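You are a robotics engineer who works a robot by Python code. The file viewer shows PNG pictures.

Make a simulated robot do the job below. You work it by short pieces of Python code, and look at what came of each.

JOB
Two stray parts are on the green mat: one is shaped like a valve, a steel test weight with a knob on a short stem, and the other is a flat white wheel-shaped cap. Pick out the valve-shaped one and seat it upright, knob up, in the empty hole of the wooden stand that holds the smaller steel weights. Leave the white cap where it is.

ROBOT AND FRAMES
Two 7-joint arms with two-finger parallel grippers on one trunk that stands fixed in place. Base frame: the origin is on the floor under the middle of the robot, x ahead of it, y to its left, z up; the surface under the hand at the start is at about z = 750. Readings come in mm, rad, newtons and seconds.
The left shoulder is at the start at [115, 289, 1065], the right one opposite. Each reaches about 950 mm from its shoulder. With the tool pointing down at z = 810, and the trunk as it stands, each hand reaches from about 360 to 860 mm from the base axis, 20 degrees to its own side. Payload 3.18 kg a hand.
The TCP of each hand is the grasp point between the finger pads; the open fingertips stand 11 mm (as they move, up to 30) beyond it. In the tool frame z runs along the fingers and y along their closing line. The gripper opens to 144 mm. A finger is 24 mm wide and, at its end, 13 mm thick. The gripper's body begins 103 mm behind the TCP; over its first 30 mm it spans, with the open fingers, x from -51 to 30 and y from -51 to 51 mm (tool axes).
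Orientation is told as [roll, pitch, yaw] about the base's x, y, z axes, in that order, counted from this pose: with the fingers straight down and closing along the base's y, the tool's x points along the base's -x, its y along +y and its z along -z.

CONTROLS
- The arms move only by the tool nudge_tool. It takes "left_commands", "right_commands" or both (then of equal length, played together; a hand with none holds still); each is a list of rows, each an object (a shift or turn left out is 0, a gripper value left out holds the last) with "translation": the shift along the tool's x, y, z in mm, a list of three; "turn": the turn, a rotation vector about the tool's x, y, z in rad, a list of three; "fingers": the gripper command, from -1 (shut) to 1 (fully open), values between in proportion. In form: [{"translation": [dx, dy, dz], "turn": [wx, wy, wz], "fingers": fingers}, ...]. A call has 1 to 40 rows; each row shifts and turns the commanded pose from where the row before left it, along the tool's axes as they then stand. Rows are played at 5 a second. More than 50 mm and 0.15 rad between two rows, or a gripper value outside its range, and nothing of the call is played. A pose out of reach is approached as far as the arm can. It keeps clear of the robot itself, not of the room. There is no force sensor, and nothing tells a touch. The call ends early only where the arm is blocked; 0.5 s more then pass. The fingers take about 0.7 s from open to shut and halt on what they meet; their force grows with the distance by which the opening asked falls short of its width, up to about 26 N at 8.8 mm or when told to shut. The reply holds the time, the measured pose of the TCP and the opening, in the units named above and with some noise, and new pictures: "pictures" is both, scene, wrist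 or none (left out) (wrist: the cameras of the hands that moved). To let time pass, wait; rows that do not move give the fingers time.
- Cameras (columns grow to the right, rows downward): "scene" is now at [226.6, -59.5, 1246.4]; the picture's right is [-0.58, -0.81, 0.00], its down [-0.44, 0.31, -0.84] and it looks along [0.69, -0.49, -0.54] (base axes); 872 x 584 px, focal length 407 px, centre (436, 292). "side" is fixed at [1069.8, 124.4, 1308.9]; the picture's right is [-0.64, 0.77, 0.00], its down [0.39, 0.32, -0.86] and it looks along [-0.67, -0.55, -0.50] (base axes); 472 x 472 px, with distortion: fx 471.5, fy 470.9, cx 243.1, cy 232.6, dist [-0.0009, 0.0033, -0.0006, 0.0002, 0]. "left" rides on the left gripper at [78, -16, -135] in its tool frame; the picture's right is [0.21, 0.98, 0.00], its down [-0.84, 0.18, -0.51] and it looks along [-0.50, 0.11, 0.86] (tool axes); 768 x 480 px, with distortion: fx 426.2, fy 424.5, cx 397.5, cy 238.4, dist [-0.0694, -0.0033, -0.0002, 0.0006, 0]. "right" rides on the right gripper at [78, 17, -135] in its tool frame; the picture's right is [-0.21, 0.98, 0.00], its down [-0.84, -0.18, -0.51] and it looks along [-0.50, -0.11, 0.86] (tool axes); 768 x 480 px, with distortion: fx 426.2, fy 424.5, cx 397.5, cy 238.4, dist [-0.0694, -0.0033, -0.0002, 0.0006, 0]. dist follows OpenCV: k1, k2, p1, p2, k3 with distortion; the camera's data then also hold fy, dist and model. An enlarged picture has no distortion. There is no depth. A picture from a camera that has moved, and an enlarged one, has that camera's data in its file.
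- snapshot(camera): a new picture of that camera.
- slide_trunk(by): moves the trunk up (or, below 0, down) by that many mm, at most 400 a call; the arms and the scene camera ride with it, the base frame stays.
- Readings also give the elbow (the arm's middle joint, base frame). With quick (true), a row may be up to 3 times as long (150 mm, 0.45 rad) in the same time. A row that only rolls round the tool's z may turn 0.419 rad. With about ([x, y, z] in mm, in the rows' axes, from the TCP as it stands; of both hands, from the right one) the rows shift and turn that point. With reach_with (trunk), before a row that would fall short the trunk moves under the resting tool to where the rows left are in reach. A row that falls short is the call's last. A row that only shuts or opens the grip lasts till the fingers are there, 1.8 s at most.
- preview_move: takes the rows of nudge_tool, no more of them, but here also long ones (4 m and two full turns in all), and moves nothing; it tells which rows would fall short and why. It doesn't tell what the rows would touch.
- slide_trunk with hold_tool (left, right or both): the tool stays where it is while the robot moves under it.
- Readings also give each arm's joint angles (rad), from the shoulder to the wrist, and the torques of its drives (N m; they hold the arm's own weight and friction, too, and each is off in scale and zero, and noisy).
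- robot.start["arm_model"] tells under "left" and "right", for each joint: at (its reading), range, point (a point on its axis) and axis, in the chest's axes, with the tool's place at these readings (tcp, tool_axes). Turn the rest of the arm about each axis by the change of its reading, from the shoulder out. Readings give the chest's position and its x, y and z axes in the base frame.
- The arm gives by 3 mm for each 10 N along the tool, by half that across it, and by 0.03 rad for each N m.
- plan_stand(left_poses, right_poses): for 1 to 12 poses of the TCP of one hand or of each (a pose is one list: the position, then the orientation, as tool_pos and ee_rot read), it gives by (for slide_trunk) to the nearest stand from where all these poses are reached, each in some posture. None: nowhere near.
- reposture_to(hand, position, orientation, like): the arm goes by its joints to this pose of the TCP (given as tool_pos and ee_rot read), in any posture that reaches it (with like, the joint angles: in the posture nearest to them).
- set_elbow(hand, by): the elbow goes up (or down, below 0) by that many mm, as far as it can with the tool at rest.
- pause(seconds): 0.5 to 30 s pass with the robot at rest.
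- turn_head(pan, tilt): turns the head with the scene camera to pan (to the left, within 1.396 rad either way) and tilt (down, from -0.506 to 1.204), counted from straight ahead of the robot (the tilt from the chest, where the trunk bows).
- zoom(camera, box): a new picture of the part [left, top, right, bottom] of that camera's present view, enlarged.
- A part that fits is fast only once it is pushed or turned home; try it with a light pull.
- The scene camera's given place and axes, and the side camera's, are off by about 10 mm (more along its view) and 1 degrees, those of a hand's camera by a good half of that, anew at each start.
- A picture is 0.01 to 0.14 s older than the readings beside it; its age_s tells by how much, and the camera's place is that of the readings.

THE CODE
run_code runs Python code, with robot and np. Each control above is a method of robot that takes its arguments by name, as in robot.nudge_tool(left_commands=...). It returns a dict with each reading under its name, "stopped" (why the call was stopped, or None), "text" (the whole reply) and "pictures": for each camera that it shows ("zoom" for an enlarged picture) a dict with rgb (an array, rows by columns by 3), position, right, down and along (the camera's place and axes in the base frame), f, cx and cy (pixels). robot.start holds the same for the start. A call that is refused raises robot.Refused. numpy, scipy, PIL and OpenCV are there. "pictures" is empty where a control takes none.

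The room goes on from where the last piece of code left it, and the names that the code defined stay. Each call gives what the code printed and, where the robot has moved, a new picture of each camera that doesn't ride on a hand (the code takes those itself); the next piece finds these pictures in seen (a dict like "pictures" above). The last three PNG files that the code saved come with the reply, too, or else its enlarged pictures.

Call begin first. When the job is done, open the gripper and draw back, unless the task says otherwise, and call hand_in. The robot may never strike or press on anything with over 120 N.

Request:
begin()

```text
The code runs in /workdir/runs/start0.
time: 0.0
left_tool_pos: [494.3, -38.4, 1071.2]
left_ee_rot: [0.0, 0.0, 0.001]
left_gripper_width: 144.1
left_joint angles: [2.494, 0.079, -1.578, 1.466, 2.855, -2.053, 2.107]
left_joint torques: [16.58, 6.05, 8.15, -8.44, 0.39, 0.2, 0.03]
left_elbow: [414.0, 283.5, 1269.7]
right_tool_pos: [379.1, -431.3, 983.5]
right_ee_rot: [0.0, 0.002, 0.001]
right_gripper_width: 143.7
right_joint angles: [0.592, 2.384, -0.131, 2.297, 2.742, -1.463, 0.841]
right_joint torques: [6.11, 12.17, 6.16, -5.65, 0.05, 0.04, 0.0]
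right_elbow: [75.5, -541.4, 1323.2]
trunk travel left (down, up): [-150.0, 220.0]
chest position: [96.0, -0.4, 1071.7]
chest axes: [[0.9489, 0.0, -0.3157], [0.0, 1.0, 0.0], [0.3157, 0.0, 0.9489]]
head pan, tilt: [-0.621, 0.565]
at 0 s; pictures: scene, side
```

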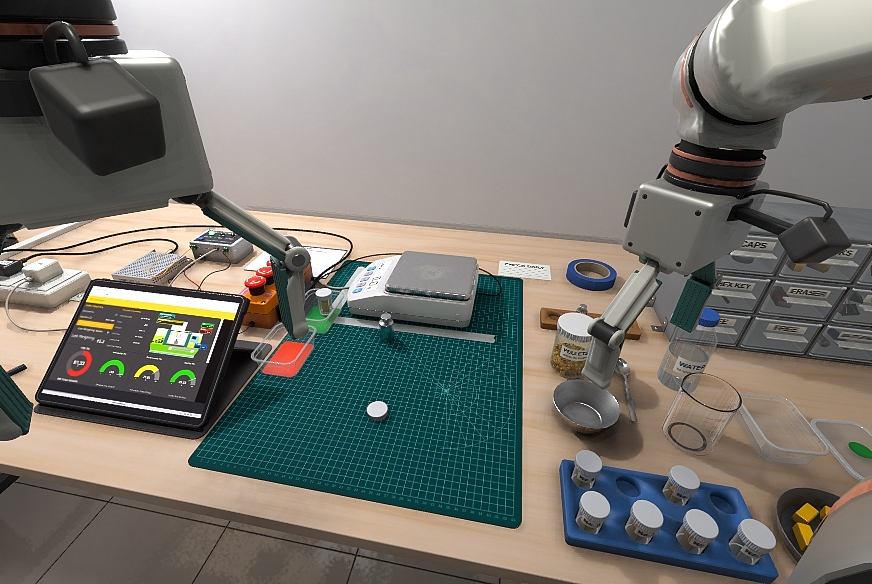

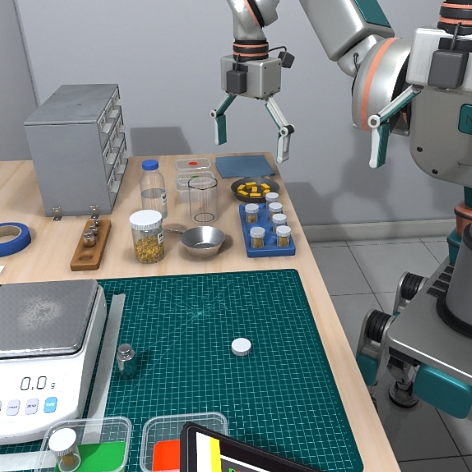

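```python
print(robot.start.keys())
for k,v in robot.start['pictures'].items():
    print(k,{a:b for a,b in v.items() if a!='rgb'})
print(robot.start['arm_model'])
from PIL import Image
def save(p,name):
    Image.fromarray(np.asarray(p['rgb']).astype('uint8')).save(name)
z1=robot.zoom(camera='side',box=[50,200,130,280]);save(z1['pictures']['zoom'],'z1.png')
z2=robot.zoom(camera='side',box=[90,320,170,400]);save(z2['pictures']['zoom'],'z2.png')
z3=robot.zoom(camera='scene',box=[330,280,450,360]);save(z3['pictures']['zoom'],'z3.png')
for z in (z1,z2,z3): print({a:b for a,b in z['pictures']['zoom'].items() if a!='rgb'}, z['pictures']['zoom']['rgb'].shape)
```

```text
dict_keys(['stopped', 'text', 'time', 'left_tool_pos', 'left_ee_rot', 'left_gripper_width', 'left_joint angles', 'left_joint torques', 'left_elbow', 'right_tool_pos', 'right_ee_rot', 'right_gripper_width', 'right_joint angles', 'right_joint torques', 'right_elbow', 'trunk travel left (down, up)', 'chest position', 'chest axes', 'head pan, tilt', 'pictures', 'arm_model'])
scene {'position': array([ 226.6,  -59.5, 1246.4]), 'right': array([-0.5824, -0.8129,  0.    ]), 'down': array([-0.4353,  0.3118, -0.8446]), 'along': array([ 0.6866, -0.4919, -0.5355]), 'f': 407.0, 'cx': 436.0, 'cy': 292.0, 'age_s': 0.044}
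right {'position': array([ 303.1, -413. , 1118.5]), 'right': array([ 2.079e-01,  9.781e-01, -4.000e-04]), 'down': array([ 0.8437, -0.1792,  0.5061]), 'along': array([ 0.4949, -0.1055, -0.8625]), 'f': 426.2, 'cx': 397.5, 'cy': 238.4, 'fy': 424.5, 'dist': array([-0.0694, -0.0033, -0.0002,  0.0006,  0.    ]), 'model': 'radial', 'age_s': 0.028}
left {'position': array([ 416. ,  -55.9, 1204.1]), 'right': array([-2.081e-01,  9.781e-01, -9.000e-04]), 'down': array([0.8424, 0.1796, 0.508 ]), 'along': array([ 0.497 ,  0.105 , -0.8614]), 'f': 426.2, 'cx': 397.5, 'cy': 238.4, 'fy': 424.5, 'dist': array([-0.0694, -0.0033, -0.0002,  0.0006,  0.    ]), 'model': 'radial', 'age_s': 0.046}
side {'position': array([1069.8,  124.4, 1308.9]), 'right': array([-0.6357,  0.7719,  0.    ]), 'down': array([ 0.3896,  0.3208, -0.8633]), 'along': array([-0.6664, -0.5488, -0.5047]), 'f': 471.5, 'cx': 243.1, 'cy': 232.6, 'fy': 470.9, 'dist': array([-0.0009,  0.0033, -0.0006,  0.0002,  0.    ]), 'model': 'radial', 'age_s': 0.023}
{'left': {'at': [2.49355, 0.07854, -1.5769, 1.46608, 2.85466, -2.05286, 2.10626], 'range': [[-1.15192, 2.96706], [-0.40143, 2.56563], [-2.56563, 2.56563], [0.03491, 2.51327], [-2.86234, 2.86234], [-2.86234, 2.86234], [-3.00197, 3.00197]], 'point': [[20.0, 215.6, 0.0], [20.0, 288.6, 0.0], [85.7, 297.1, 86.8], [240.7, 286.0, 291.1], [271.6, 186.0, 330.9], [297.9, -38.7, 363.3], [315.3, -38.7, 311.1]], 'axis': [[0.0, -1.0, 0.0], [-0.7972, 0.0, 0.6037], [-0.6018, -0.0785, -0.7948], [0.7969, 0.0061, -0.604], [-0.1149, 0.9832, -0.1416], [-0.8647, 0.442, 0.2386], [-0.3164, 0.0006, 0.9486]], 'slides': [False, False, False, False, False, False, False], 'tcp': [377.3, -38.8, 125.2], 'tool_axes': [[-0.9486, -0.0002, -0.3164], [0.0, 1.0, -0.0006], [0.3164, -0.0006, -0.9486]]}, 'right': {'at':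 [0.59184, 2.38377, -0.13107, 2.2972, 2.74191, -1.46328, 0.84142], 'range': [[-1.15192, 2.96706], [-0.40143, 2.56563], [-2.56563, 2.56563], [0.03491, 2.51327], [-2.86234, 2.86234], [-2.86234, 2.86234], [-3.00197, 3.00197]], 'point': [[20.0, -215.6, 0.0], [20.0, -288.6, 0.0], [-24.2, -363.6, 65.8], [-100.2, -541.7, 234.4], [7.6, -518.3, 253.8], [218.2, -430.3, 244.1], [235.5, -430.2, 191.9]], 'axis': [[0.0, -1.0, 0.0], [-0.83, 0.0, -0.5578], [-0.4052, -0.6873, 0.6028], [-0.2716, 0.7201, 0.6385], [0.9217, 0.3855, -0.0427], [0.7709, -0.576, -0.2718], [0.3145, 0.0005, -0.9492]], 'slides': [False, False, False, False, False, False, False], 'tcp': [297.1, -430.1, 5.8], 'tool_axes': [[-0.9492, -0.0012, -0.3145], [-0.0013, 1.0, 0.0001], [0.3145, 0.0005, -0.9492]]}}
{'position': array([1069.8,  124.4, 1308.9]), 'right': array([-0.6357,  0.7719,  0.    ]), 'down': array([ 0.3896,  0.3208, -0.8633]), 'along': array([-0.6664, -0.5488, -0.5047]), 'f': 2774.2, 'cx': 1137.1, 'cy': 192.1, 'age_s': 0.023} (472, 472, 3)
{'position': array([1069.8,  124.4, 1308.9]), 'right': array([-0.6357,  0.7719,  0.    ]), 'down': array([ 0.3896,  0.3208, -0.8633]), 'along': array([-0.6664, -0.5488, -0.5047]), 'f': 2774.2, 'cx': 901.8, 'cy': -515.2, 'age_s': 0.023} (472, 472, 3)
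{'position': array([ 226.6,  -59.5, 1246.4]), 'right': array([-0.5824, -0.8129,  0.    ]), 'down': array([-0.4353,  0.3118, -0.8446]), 'along': array([ 0.6866, -0.4919, -0.5355]), 'f': 2957.8, 'cx': 770.3, 'cy': 88.5, 'age_s': 0.044} (584, 872, 3)
at 0 s; pictures: z1.png, z2.png, z3.png
```

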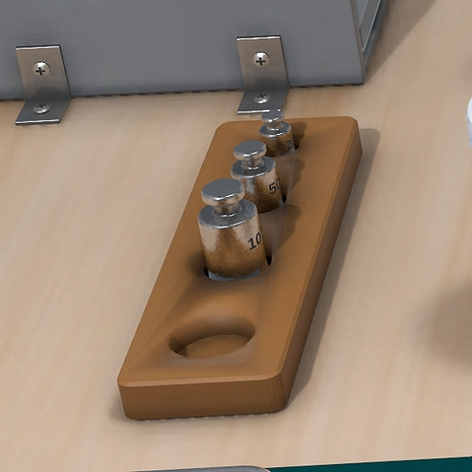

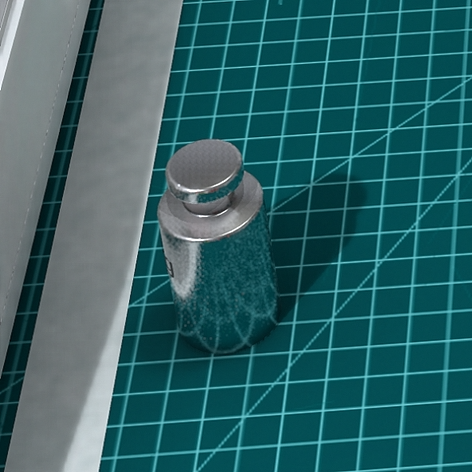

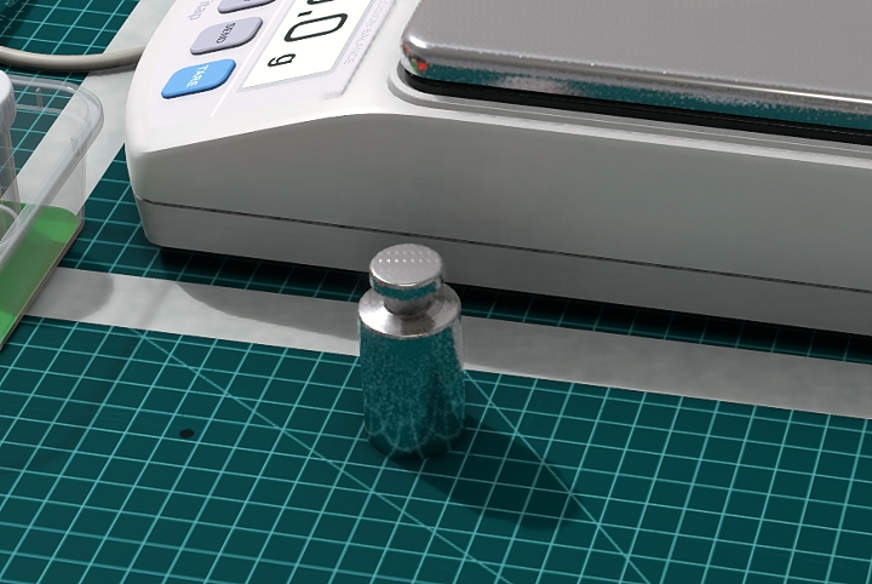

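```python
import cv2
from scipy.spatial.transform import Rotation as Rot
def ray(p,u,v):
    fx=p['f'];fy=p.get('fy',fx)
    if 'dist' in p:
        K=np.array([[fx,0,p['cx']],[0,fy,p['cy']],[0,0,1.]])
        x,y=cv2.undistortPoints(np.array([[[u,v]]],float),K,np.array(p['dist'],float))[0,0]
    else:
        x=(u-p['cx'])/fx;y=(v-p['cy'])/fy
    d=np.array(p['right'])*x+np.array(p['down'])*y+np.array(p['along'])
    return np.array(p['position'],float),d/np.linalg.norm(d)
def onz(p,u,v,z):
    o,d=ray(p,u,v);return o+d*(z-o[2])/d[2]
def proj(p,P):
    q=np.array(P,float)-np.array(p['position'])
    c=np.array([q@p['right'],q@p['down'],q@p['along']])
    fx=p['f'];fy=p.get('fy',fx)
    K=np.array([[fx,0,p['cx']],[0,fy,p['cy']],[0,0,1.]])
    return cv2.projectPoints(c.reshape(1,3),np.zeros(3),np.zeros(3),K,np.array(p.get('dist',np.zeros(5)),float))[0].ravel()
def tri(rs):
    A=np.zeros((3,3));b=np.zeros(3)
    for o,d in rs:
        M=np.eye(3)-np.outer(d,d);A+=M;b+=M@o
    P=np.linalg.solve(A,b)
    return P,[np.linalg.norm((np.eye(3)-np.outer(d,d))@(P-o)) for o,d in rs]
Z1,Z2,Z3=[z['pictures']['zoom'] for z in (z1,z2,z3)]
print('knob top',tri([ray(Z2,205,165),ray(Z3,407,263)]))
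print('base',onz(Z2,228,318,752),onz(Z3,413,432,752))
print('hole',onz(Z1,212,337,770))
S=robot.start['pictures']
print('cap',tri([ray(S['side'],241,344),ray(S['scene'],377,408)]))
print('jar top',tri([ray(S['side'],146,218),ray(S['scene'],575,323)]))
print('bottle top',tri([ray(S['side'],150,163),ray(S['scene'],708,314)]))
print('hole',tri([ray(Z1,212,337),ray(S['scene'],553,317)]))
save(S['left'],'l.png');save(S['right'],'r.png')
z=robot.zoom(camera='scene',box=[520,280,660,380]);save(z['pictures']['zoom'],'z.png')
```

```text
knob top (array([ 780.33761758, -342.42798852,  804.35134493]), [np.float64(0.6299674966456688), np.float64(0.6299674966458905)])
base [ 781.87564103 -342.07347778  752.        ] [ 777.81825298 -338.45792826  752.        ]
hole [ 644.33210199 -649.40745208  770.        ]
cap (array([ 630.56536713, -239.43752931,  763.23429367]), [np.float64(2.318460106123808), np.float64(2.3184601061238737)])
jar top (array([ 537.05098998, -570.87942383,  840.67238783]), [np.float64(4.3634215359392465), np.float64(4.363421535939187)])
bottle top (array([ 400.86441636, -709.15119021,  882.40111513]), [np.float64(5.880139381509189), np.float64(5.880139381509323)])
hole (array([ 639.22559362, -654.24098726,  759.49954491]), [np.float64(5.880698243835517), np.float64(5.880698243835748)])
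at 0 s; pictures: l.png, r.png, z.png
```

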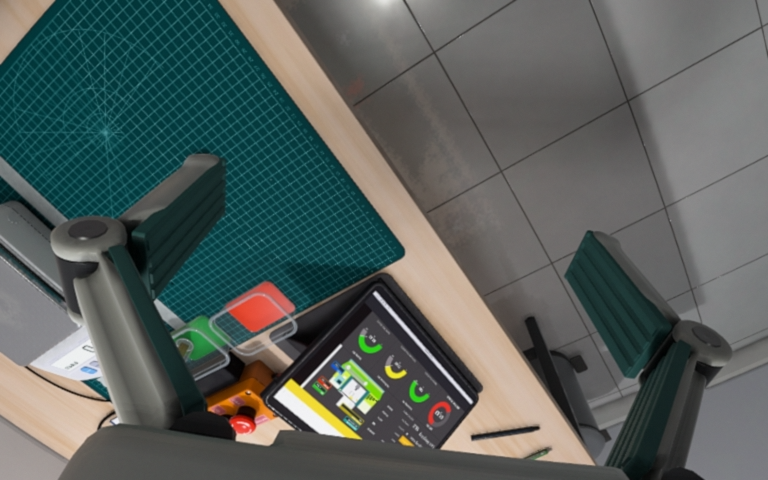

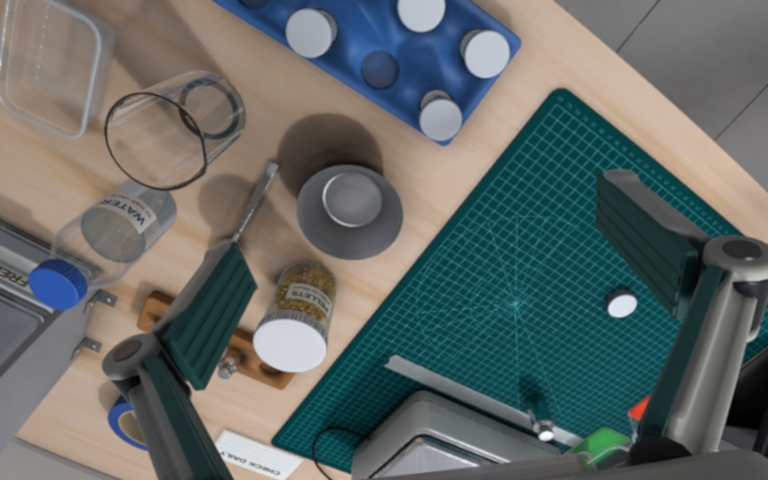

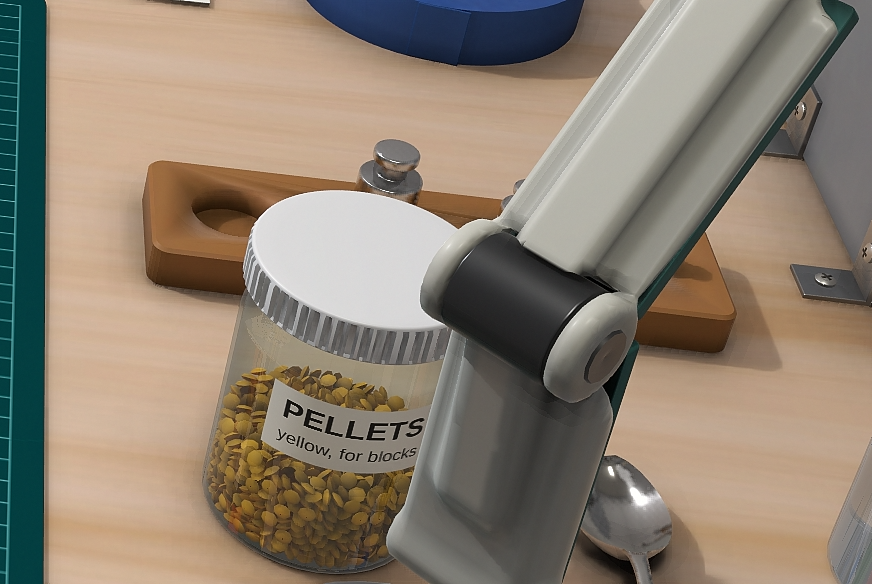

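```python
sc=S['scene'];sd=S['side']
for n,(u,v) in dict(tapeL=(337,321),tapeR=(495,339),scaleL=(351,312),scaleR=(470,329),matNL=(189,465),matNR=(521,527),matFR=(523,280)).items():
    print(n,onz(sc,u,v,752).round())
for n,(u,v,zz) in dict(hole=(212,337,768),w100=(236,268,768),w50=(260,203,768),w20=(277,146,768),c1=(118,381,768),c2=(282,372,768),c3=(358,118,768),c4=(217,122,768)).items():
    print(n,onz(Z1,u,v,zz).round())
for yaw in (-1.5,-0.75,0,0.8):
    print(yaw,robot.plan_stand(right_poses=[[780,-342,800,0,0,yaw],[780,-342,920,0,0,yaw],[640,-652,810,0,0,yaw],[640,-652,920,0,0,yaw]])['text'])
```

```text
tapeL [ 888. -285.  752.]
tapeR [ 658. -508.  752.]
scaleL [ 901. -322.  752.]
scaleR [ 710. -489.  752.]
matNL [699.  15. 752.]
matNR [ 378. -292.  752.]
matFR [ 783. -713.  752.]
hole [ 643. -652.  768.]
w100 [ 610. -685.  768.]
w50 [ 576. -718.  768.]
w20 [ 545. -751.  768.]
c1 [ 680. -654.  768.]
c2 [ 640. -614.  768.]
c3 [ 510. -745.  768.]
c4 [ 548. -786.  768.]
-1.5 by: -100.0
-0.75 by: -100.0
0 by: -100.0
0.8 by: -100.0
at 0 s; pictures: scene, side
```

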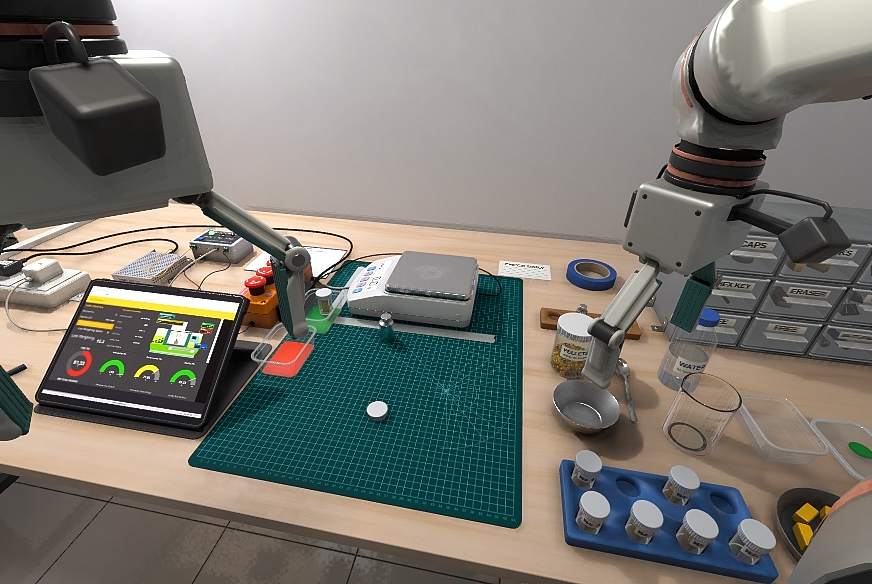

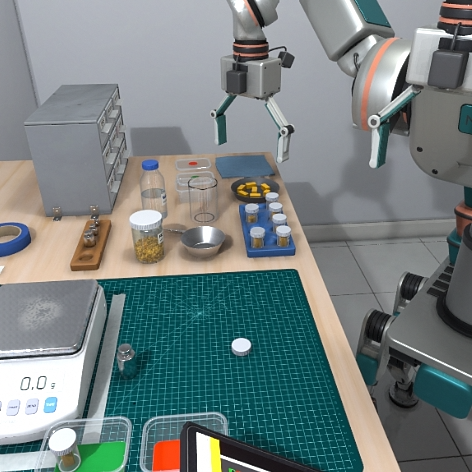

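```python
R0=np.diag([-1.,1,-1])
def Rof(rpy): return Rot.from_euler('xyz',rpy).as_matrix()@R0
last=robot.start
def rows_to(pos,rpy,step=30,astep=0.1,fingers=None,frm=None):
    p0,r0=frm if frm is not None else (last['right_tool_pos'],last['right_ee_rot'])
    p0=np.array(p0,float);Ra=Rof(r0);Rb=Rof(rpy)
    w=Rot.from_matrix(Ra.T@Rb).as_rotvec();d=np.array(pos,float)-p0
    n=int(max(1,np.ceil(np.linalg.norm(d)/step),np.ceil(np.linalg.norm(w)/astep)))
    rows=[];R=Ra
    for i in range(n):
        r={'translation':(R.T@d/n).tolist(),'turn':(w/n).tolist()}
        if fingers is not None:r['fingers']=fingers
        rows.append(r);R=R@Rot.from_rotvec(w/n).as_matrix()
    return rows
def show(r):
    print('t',r['time'],'stop',r['stopped'],'pos',r['right_tool_pos'],'rot',r['right_ee_rot'],'w',r['right_gripper_width'],'elbow',r['right_elbow'],'q',r['right_joint angles'],'tau',r['right_joint torques'])
def nudge(rows,pictures='none'):
    global last
    last=robot.nudge_tool(right_commands=rows,pictures=pictures);show(last);return last
def go(pos,rpy,**k): return nudge(rows_to(pos,rpy,**k))
rows=rows_to([600,-370,1000],[0,0,-0.785])
print(robot.preview_move(right_commands=rows)['text'])
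nudge(rows)
last=robot.slide_trunk(by=-110,hold_tool='right');print(last['text'])
p=robot.snapshot(camera='right')['pictures']['right'];save(p,'r.png')
```

```text
every row is in reach
t 2.4 stop None pos [600.7, -370.0, 999.0] rot [0.0, 0.0, -0.783] w 143.9 elbow [297.2, -521.3, 1276.4] q [-0.309, 2.398, 0.693, 1.63, 2.731, -1.719, 1.85] tau [19.42, 9.11, 8.52, -5.46, 0.12, 0.02, -0.08]
time: 3.9
left_tool_pos: [493.5, -38.3, 1016.2]
left_ee_rot: [-0.002, -0.001, 0.002]
left_gripper_width: 144.1
left_joint angles: [2.642, 0.089, -1.422, 1.569, 2.868, -2.166, 2.327]
left_joint torques: [16.27, 4.47, 9.1, -8.12, 0.5, 0.08, 0.01]
left_elbow: [465.5, 289.8, 1195.4]
right_tool_pos: [602.6, -369.8, 1001.4]
right_ee_rot: [0.002, 0.0, -0.782]
right_gripper_width: 143.8
right_joint angles: [0.049, 2.367, 0.716, 1.669, 2.866, -1.895, 1.955]
right_joint torques: [17.23, 9.89, 8.34, -5.8, 0.11, -0.07, -0.03]
right_elbow: [301.9, -528.2, 1233.8]
right hand out of reach, approached as far as the arm can: row 1
trunk travel left (down, up): [-95.0, 274.0]
chest position: [137.0, -0.2, 1013.6]
chest axes: [[0.8606, -0.0001, -0.5093], [0.0, 1.0, -0.0001], [0.5093, 0.0, 0.8606]]
head pan, tilt: [-0.621, 0.565]
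at 4 s; pictures: scene, side, r.png
```

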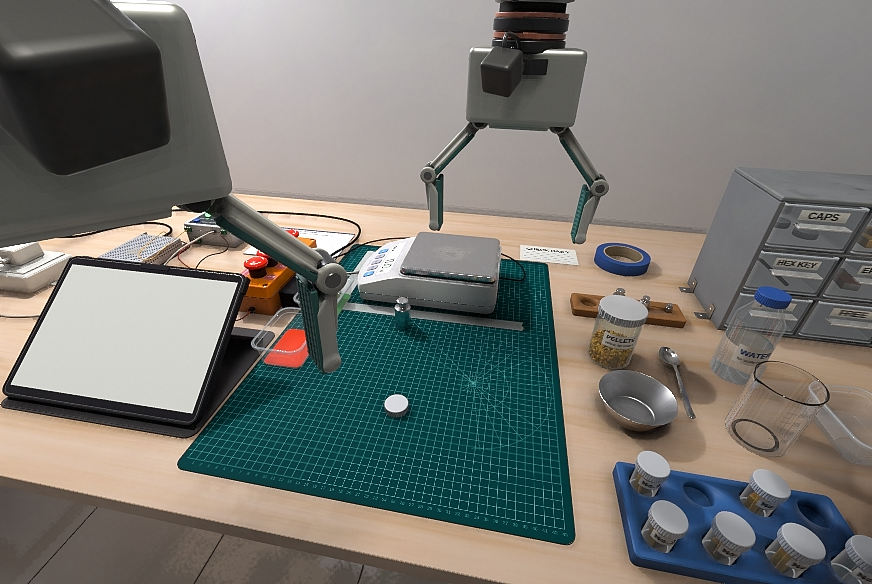

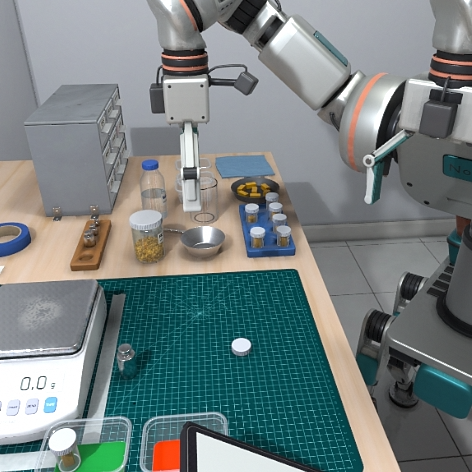

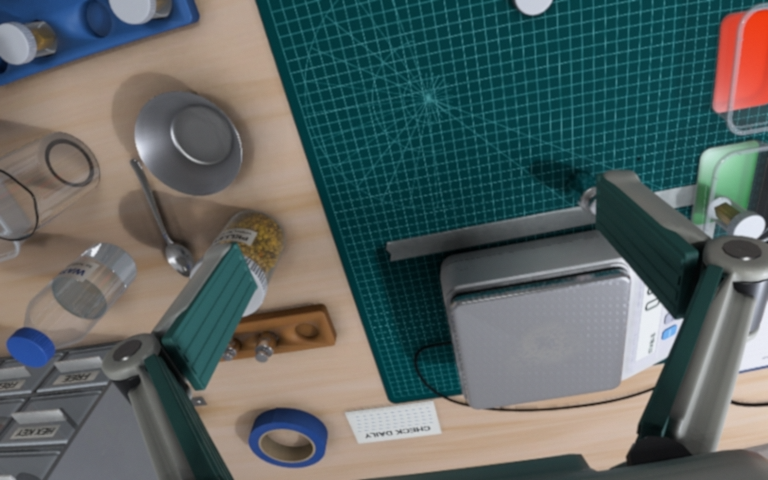

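```python
P0=p
def prev(wps):
    frm=(last['right_tool_pos'],last['right_ee_rot']);rows=[]
    for pos,rpy in wps:
        rows+=rows_to(pos,rpy,step=1000,astep=3,frm=frm);frm=(pos,rpy)
    print(robot.preview_move(right_commands=rows)['text'])
print(onz(P0,308,329,768), tri([ray(P0,308,329),ray(Z1,212,337)]))
for y1,y2 in ((-0.785,0.785),(-0.785,-0.785),(0,0),(0.3,0.785)):
    print(y1,y2)
    prev([([780,-342,900],[0,0,y1]),([780,-342,800],[0,0,y1]),([780,-342,920],[0,0,y1]),([642,-652,920],[0,0,y2]),([642,-652,805],[0,0,y2])])
```

```text
[ 657.80408399 -643.27138995  768.        ] (array([ 654.20438612, -630.75234769,  782.33850263]), [np.float64(0.5713507201613399), np.float64(0.5713507201616155)])
-0.785 0.785
right hand would fall short: row 1, 3 (row 1: joint 2 at its end (1 is at the shoulder); short by 8.0 mm and 0.0 rad; another posture of the arm reaches the last pose; with reach_with the robot looks for a place from which the rows are in reach)
-0.785 -0.785
right hand would fall short: row 1, 3 (row 1: joint 2 at its end (1 is at the shoulder); short by 8.0 mm and 0.0 rad; another posture of the arm reaches the last pose; with reach_with the robot looks for a place from which the rows are in reach)
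0 0
right hand would fall short: row 1, 3 (row 1: joint 2 at its end (1 is at the shoulder); short by 7.0 mm and 0.035 rad; another posture of the arm reaches the last pose; with reach_with the robot looks for a place from which the rows are in reach)
0.3 0.785
right hand would fall short: row 1, 3 (row 1: joint 2 at its end (1 is at the shoulder); short by 7.0 mm and 0.035 rad; another posture of the arm reaches the last pose; with reach_with the robot looks for a place from which the rows are in reach)
at 4 s; pictures: scene, side
```

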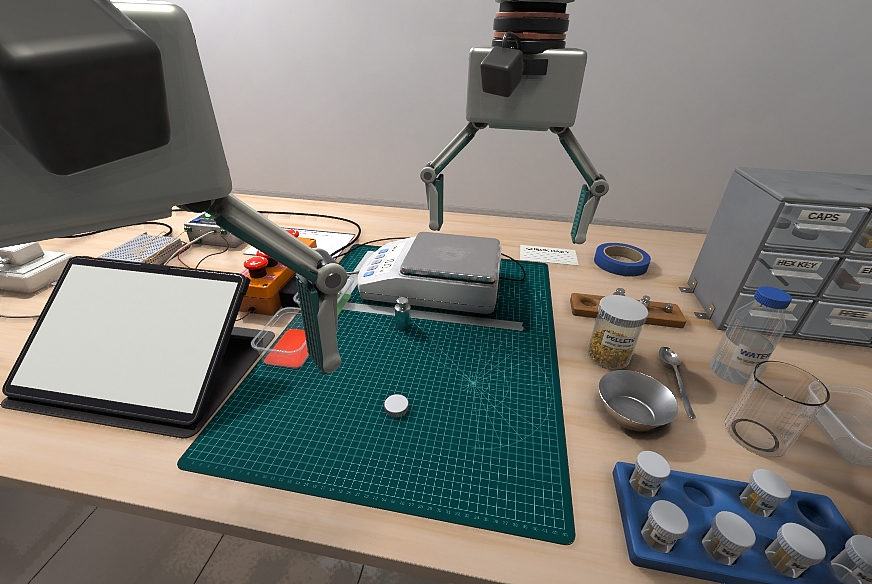

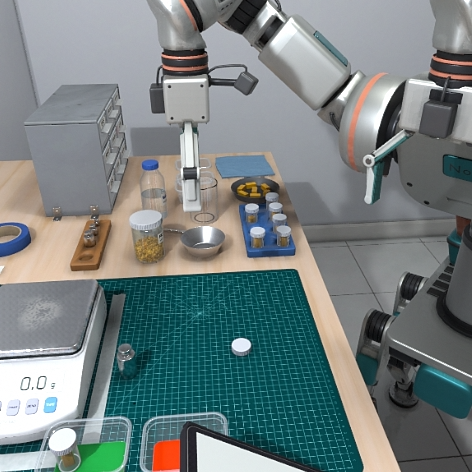

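```python
from scipy.optimize import least_squares
AM=robot.start['arm_model']['right']
lo,hi=np.array(AM['range']).T
def fk(q,st=None):
    st=st or last
    R=np.eye(3);t=np.zeros(3);pts=[]
    for i in range(7):
        a=np.array(AM['axis'][i]);a=a/np.linalg.norm(a);pt=np.array(AM['point'][i])
        pts.append(R@pt+t)
        Ri=Rot.from_rotvec(a*(q[i]-AM['at'][i])).as_matrix()
        t=R@(pt-Ri@pt)+t;R=R@Ri
    C=np.array(st['chest axes']).T;c=np.array(st['chest position'])
    return C@(R@np.array(AM['tcp'])+t)+c, C@R@np.array(AM['tool_axes']).T, [C@x+c for x in pts]
p_,R_,pts=fk(last['right_joint angles']);print(p_,R_.round(2),pts[3])
def ik(pos,rpy,q0,j=None,val=None):
    Rb=Rof(rpy)
    def f(q):
        p,R,_=fk(q)
        e=list((p-pos)/100)+list(Rot.from_matrix(Rb.T@R).as_rotvec())
        if j is not None:e.append((q[j]-val)*0.1)
        return e
    s=least_squares(f,np.clip(q0,lo+1e-3,hi-1e-3),bounds=(lo,hi));return s.x,np.linalg.norm(s.fun[:6])
np.set_printoptions(suppress=True,precision=3,linewidth=200)
for pos,yaw in (([780,-342,900],-0.785),([780,-342,800],-0.785),([648,-648,900],0.785),([648,-648,805],0.785)):
    print(pos)
    for v in (1.4,1.7,2.0,2.2,2.4):
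        q,e=ik(np.array(pos,float),[0,0,yaw],np.array(last['right_joint angles']),1,v)
        print('  ',q,round(e,4),fk(q)[2][3].round())
```

```text
[ 600.61976543 -368.69889516 1001.27814934] [[-0.71  0.7   0.  ]
 [ 0.7   0.71  0.  ]
 [-0.    0.   -1.  ]] [ 303.13493002 -528.68296806 1235.26828314]
[780, -342, 900]
   [-0.803  2.566  1.571  1.023  2.45  -2.202  2.021] 0.0171 [ 468. -461. 1078.]
   [-0.803  2.566  1.57   1.023  2.45  -2.202  2.021] 0.0171 [ 468. -461. 1078.]
   [-0.803  2.566  1.57   1.023  2.45  -2.202  2.021] 0.0171 [ 468. -461. 1078.]
   [-0.803  2.566  1.57   1.023  2.45  -2.202  2.021] 0.0171 [ 468. -461. 1078.]
   [-0.803  2.566  1.57   1.023  2.45  -2.202  2.021] 0.0171 [ 468. -461. 1078.]
[780, -342, 800]
   [-0.96   2.522  1.571  1.114  2.264 -1.993  1.938] 0.0103 [ 468. -475. 1027.]
   [-0.96   2.524  1.571  1.11   2.267 -1.997  1.939] 0.0076 [ 468. -474. 1027.]
   [-0.96   2.527  1.571  1.106  2.269 -2.001  1.939] 0.0049 [ 469. -473. 1027.]
   [-0.96   2.528  1.571  1.103  2.27  -2.003  1.939] 0.003 [ 469. -473. 1027.]
   [-0.96   2.53   1.571  1.1    2.271 -2.006  1.939] 0.0012 [ 469. -472. 1027.]
[648, -648, 900]
   [-0.745  1.997  1.57   1.117  2.444 -2.36   0.068] 0.0053 [ 326. -607. 1055.]
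   [-0.745  2.     1.57   1.113  2.446 -2.364  0.069] 0.0027 [ 326. -607. 1055.]
   [-0.746  2.002  1.57   1.109  2.449 -2.368  0.07 ] 0.0 [ 327. -606. 1055.]
   [-0.151  2.2    0.434  1.109  2.716 -1.805 -0.36 ] 0.0 [ 319. -575. 1160.]
   [-0.094  2.313  0.186  1.11   2.862 -1.67  -0.5  ] 0.001 [ 326. -553. 1188.]
[648, -648, 805]
   [-0.93   1.936  1.571  1.208  2.265 -2.059 -0.088] 0.0046 [ 313. -618. 1020.]
   [-0.93   1.938  1.571  1.205  2.267 -2.063 -0.087] 0.0021 [ 313. -617. 1020.]
   [-0.498  2.     0.897  1.202  2.396 -1.795 -0.249] 0.0 [ 313. -610. 1076.]
   [-0.232  2.2    0.292  1.202  2.652 -1.491 -0.493] 0.0 [ 329. -578. 1142.]
   [-0.194  2.345  0.036  1.203  2.862 -1.348 -0.664] 0.0006 [ 348. -548. 1173.]
at 4 s; pictures: none, as the robot has not moved
```

```python
go([670,-440,930],[0,0,-0.785])
last=robot.slide_trunk(by=-60,hold_tool='right');print(last['text'])
P1=robot.snapshot(camera='right')['pictures']['right'];save(P1,'r.png')
for y1,y2 in ((-0.785,0.785),):
    prev([([780,-342,900],[0,0,y1]),([780,-342,800],[0,0,y1]),([780,-342,920],[0,0,y1]),([642,-652,920],[0,0,y2]),([642,-652,805],[0,0,y2])])
```

```text
t 5.8 stop None pos [668.5, -442.1, 928.0] rot [0.001, 0.002, -0.789] w 143.8 elbow [348.2, -538.4, 1187.8] q [-0.175, 2.332, 0.703, 1.457, 2.702, -1.801, 1.723] tau [21.52, 9.78, 8.68, -4.92, 0.17, 0.08, 0.04]
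time: 7.6
left_tool_pos: [520.9, -38.3, 886.2]
left_ee_rot: [-0.005, 0.193, 0.001]
left_gripper_width: 144.1
left_joint angles: [2.669, 0.091, -1.424, 1.585, 2.857, -2.15, 2.328]
left_joint torques: [18.52, 3.02, 9.22, -6.79, 0.74, 0.24, 0.01]
left_elbow: [531.6, 290.9, 1067.0]
right_tool_pos: [668.3, -441.8, 928.4]
right_ee_rot: [0.002, 0.0, -0.791]
right_gripper_width: 143.8
right_joint angles: [0.173, 2.293, 0.747, 1.496, 2.813, -1.997, 1.854]
right_joint torques: [18.87, 11.94, 8.86, -5.02, 0.15, -0.03, -0.06]
right_elbow: [351.3, -549.1, 1140.6]
trunk travel left (down, up): [-35.0, 334.0]
chest position: [174.6, -0.0, 955.0]
chest axes: [[0.7262, 0.0, -0.6874], [0.0, 1.0, 0.0001], [0.6874, -0.0001, 0.7262]]
head pan, tilt: [-0.621, 0.565]
the left hand was carried 27.0 mm aside
every row is in reach
at 8 s; pictures: scene, side, r.png
```

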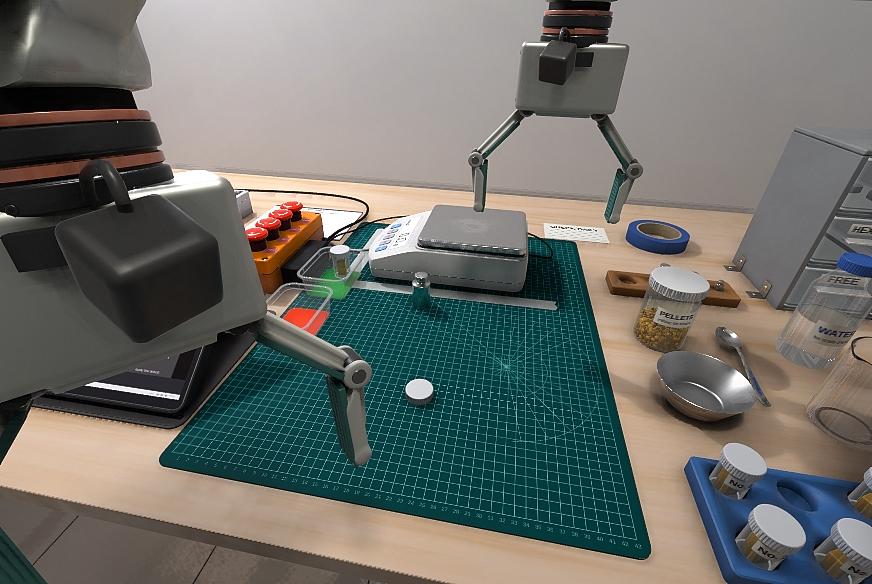

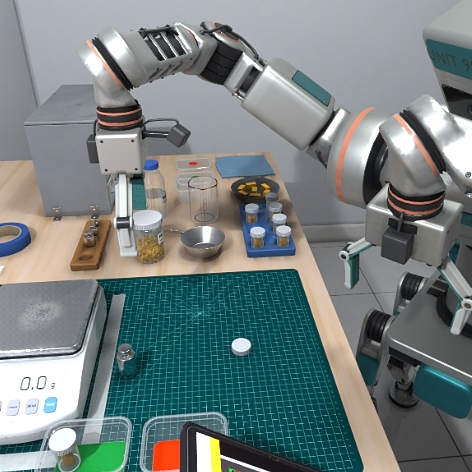

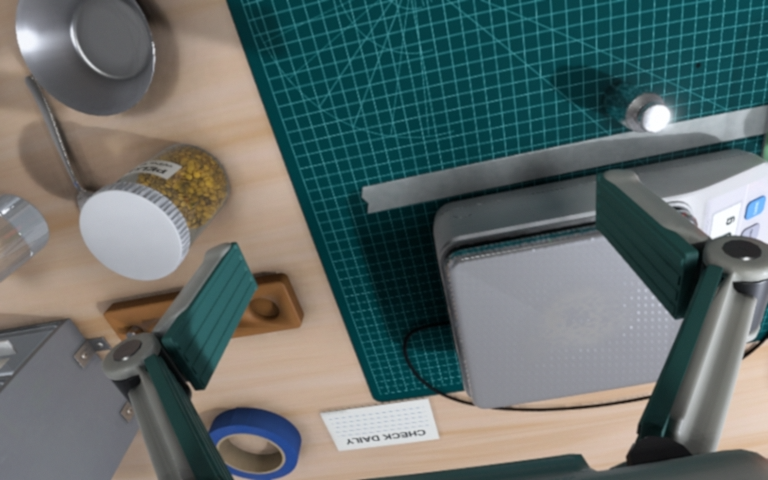

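```python
views={}
def shot(name,cam='right'):
    r=robot.snapshot(camera=cam);p=r['pictures'][cam]
    p=dict(p);p['tcp']=np.array(last['right_tool_pos']);p['rot']=np.array(last['right_ee_rot'])
    views[name]=p;save(p,name+'.png');return p
P1=dict(P1);P1['tcp']=np.array(last['right_tool_pos']);P1['rot']=np.array(last['right_ee_rot']);views['v1']=P1
print(robot.snapshot(camera='right').keys())
go([690,-610,920],[0,0,-0.785],fingers=0.1);last=robot.pause(seconds=0.5);shot('h1')
go([650,-645,900],[0,0,0.0]);last=robot.pause(seconds=0.5);shot('h2')
go([650,-645,890],[0,0,0.785]);last=robot.pause(seconds=0.5);shot('h3');show(last)
```

```text
dict_keys(['stopped', 'text', 'taken', 'pictures'])
t 9.4 stop None pos [690.7, -610.4, 918.7] rot [0.0, 0.001, -0.781] w 79.9 elbow [363.0, -564.3, 1099.2] q [0.038, 2.218, 0.749, 1.042, 2.77, -2.154, 1.482] tau [20.47, 13.61, 8.35, -3.53, 0.03, 0.13, 0.05]
t 12.1 stop None pos [649.7, -641.6, 899.6] rot [0.003, 0.0, -0.004] w 79.9 elbow [325.1, -604.9, 1064.8] q [-0.017, 2.025, 0.946, 1.168, 2.653, -2.279, 0.805] tau [17.72, 15.78, 8.83, -2.54, 0.08, -0.13, 0.05]
t 14.8 stop None pos [651.3, -648.2, 890.7] rot [0.003, 0.0, 0.794] w 79.9 elbow [330.0, -608.4, 1041.6] q [-0.094, 1.991, 1.093, 1.171, 2.628, -2.349, 0.058] tau [18.06, 14.08, 8.92, -1.4, 0.14, -0.1, 0.03]
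t 15.3 stop None pos [649.4, -647.5, 891.2] rot [0.003, 0.0, 0.792] w 79.9 elbow [330.0, -608.4, 1041.6] q [-0.093, 1.993, 1.091, 1.171, 2.63, -2.349, 0.061] tau [17.87, 14.62, 8.94, -1.5, 0.08, 0.0, 0.06]
at 15 s; pictures: scene, side, h1.png, h2.png, h3.png
```

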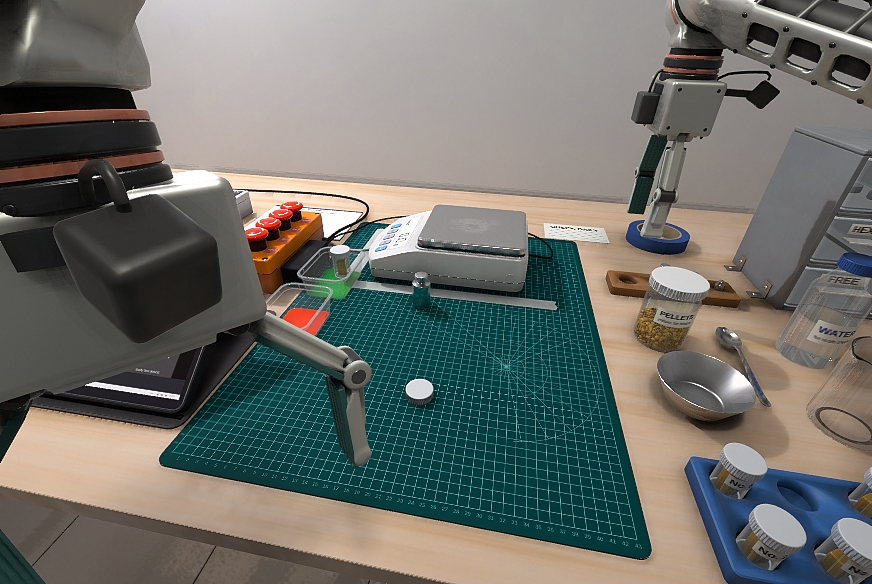

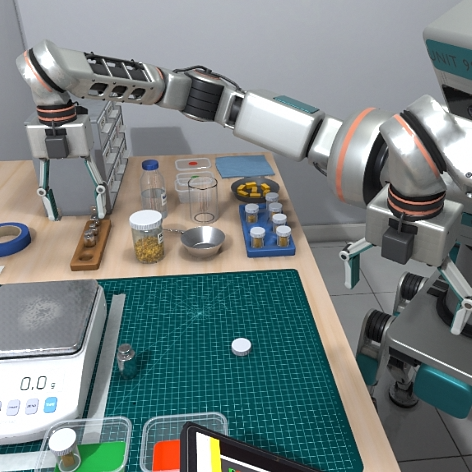

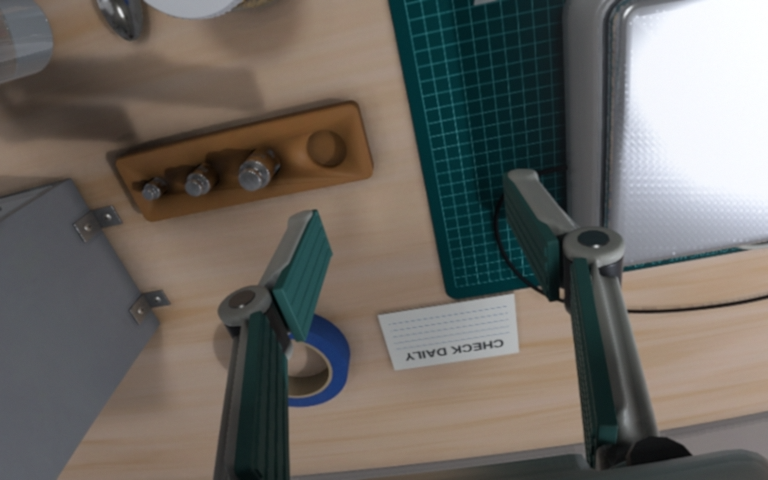

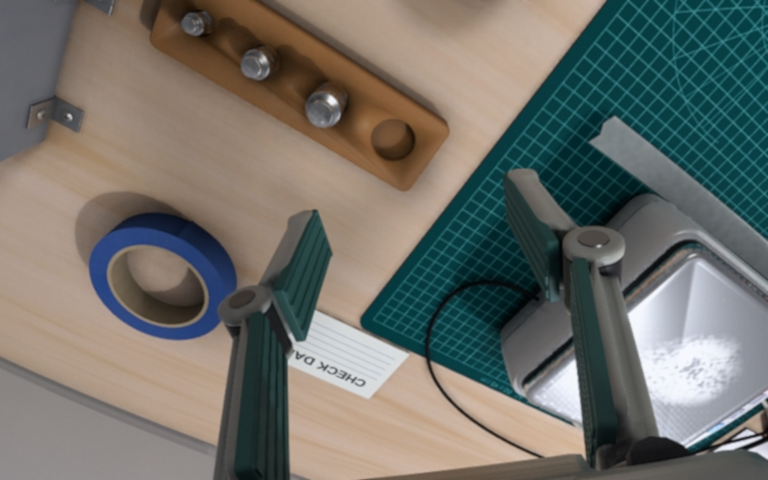

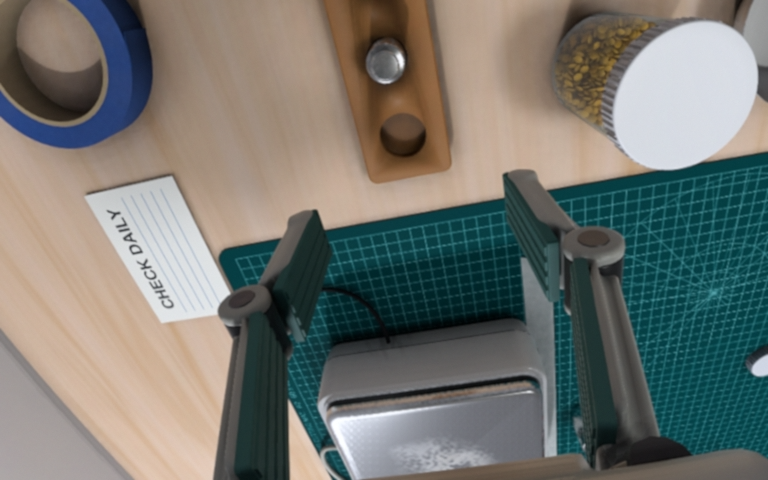

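```python
from PIL import ImageDraw
def crop(p,cx,cy,h=40,s=6):
    im=Image.fromarray(p['rgb']).crop((cx-h,cy-h,cx+h,cy+h)).resize((2*h*s,2*h*s),Image.BICUBIC);return im
def sheet(ims,name):
    W=sum(i.width for i in ims);o=Image.new('RGB',(W,ims[0].height));x=0
    for i in ims:o.paste(i,(x,0));x+=i.width
    o.save(name)
sheet([crop(views['h1'],326,149),crop(views['h2'],393,140),crop(views['h3'],403,135)],'c.png')
print(tri([ray(views['h1'],326,149),ray(views['h2'],393,140),ray(views['h3'],403,135),ray(views['v1'],265,308),ray(P0,308,329)]))
for k,v in views.items():
    R=Rof(v['rot']);print(k,R.T@(v['position']-v['tcp']),R.T@v['along'])
z=robot.zoom(camera='right',box=[340,70,470,200]);save(z['pictures']['zoom'],'z.png');ZH=z['pictures']['zoom']
```

```text
(array([ 655.414, -647.795,  767.79 ]), [np.float64(7.5091891764015894), np.float64(0.7308584890594826), np.float64(8.762366252512422), np.float64(2.1594012837975467), np.float64(4.352840435555752)])
v1 [  77.586   15.679 -137.069] [-0.495 -0.107  0.862]
h1 [  75.336   15.684 -135.583] [-0.497 -0.107  0.861]
h2 [  76.374   14.926 -135.856] [-0.497 -0.107  0.861]
h3 [  76.687   16.473 -136.751] [-0.496 -0.106  0.862]
at 15 s; pictures: c.png, z.png
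```

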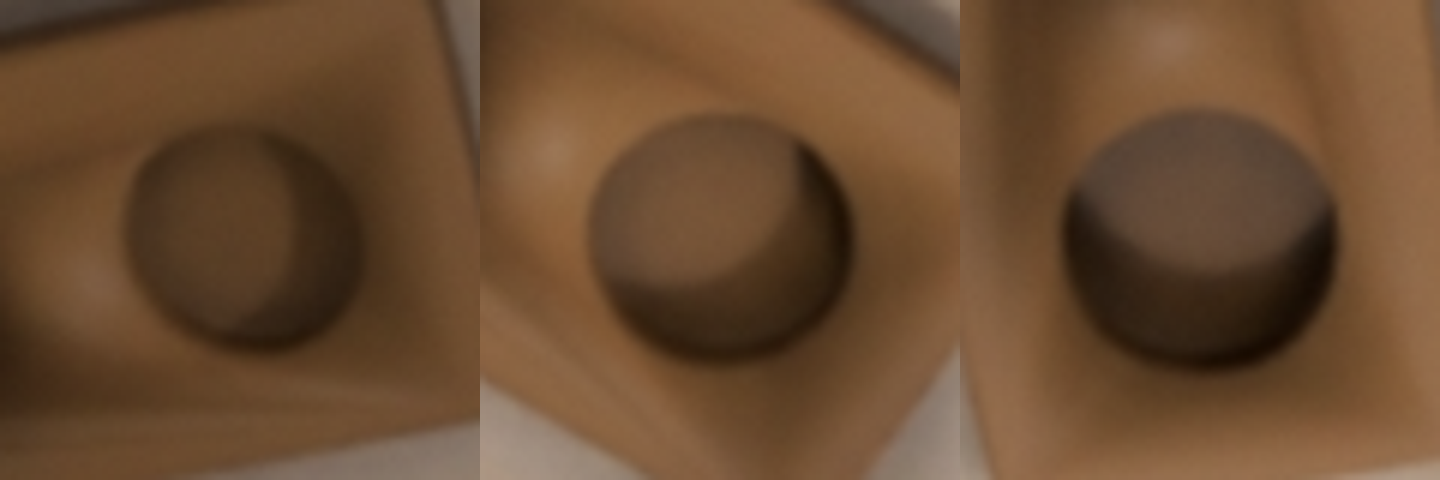

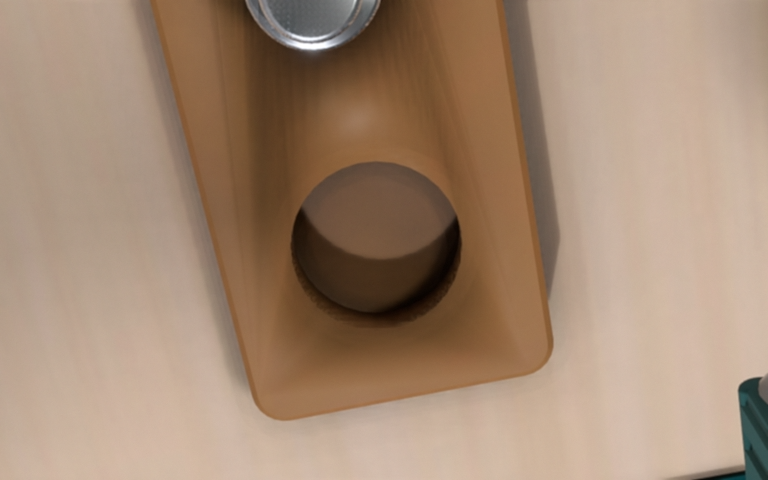

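```python
ZH=dict(ZH);ZH['tcp']=np.array(last['right_tool_pos']);ZH['rot']=np.array(last['right_ee_rot'])
go([680,-560,910],[0,0,0.6]);last=robot.pause(seconds=0.5);shot('m1')
go([760,-370,900],[0,0,0.2]);last=robot.pause(seconds=0.5);shot('w1')
go([780,-342,890],[0,0,-0.785]);last=robot.pause(seconds=0.5);shot('w2');show(last)
```

```text
t 16.7 stop None pos [681.7, -559.2, 909.2] rot [-0.004, 0.005, 0.601] w 79.9 elbow [354.3, -587.2, 1075.4] q [-0.061, 2.121, 1.035, 1.262, 2.7, -2.269, 0.391] tau [19.06, 12.36, 9.9, -2.94, 0.1, 0.08, -0.03]
t 20.0 stop None pos [759.0, -371.3, 904.5] rot [-0.003, -0.001, 0.194] w 79.9 elbow [450.2, -489.8, 1099.0] q [-0.222, 2.48, 1.134, 1.19, 2.726, -2.096, 0.976] tau [23.4, 4.89, 8.41, -3.65, -0.05, 0.12, -0.07]
t 24.1 stop None pos [781.8, -341.4, 887.9] rot [0.006, 0.002, -0.782] w 79.9 elbow [474.7, -469.3, 1082.0] q [-0.288, 2.543, 1.218, 1.124, 2.69, -2.107, 1.983] tau [26.09, 3.18, 8.57, -3.41, -0.01, 0.12, -0.07]
t 24.6 stop None pos [781.7, -341.8, 887.9] rot [0.006, 0.002, -0.782] w 79.9 elbow [472.7, -471.0, 1080.7] q [-0.288, 2.543, 1.218, 1.124, 2.69, -2.107, 1.981] tau [26.09, 3.42, 8.82, -3.39, 0.08, -0.03, 0.01]
at 25 s; pictures: scene, side, m1.png, w1.png, w2.png
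```

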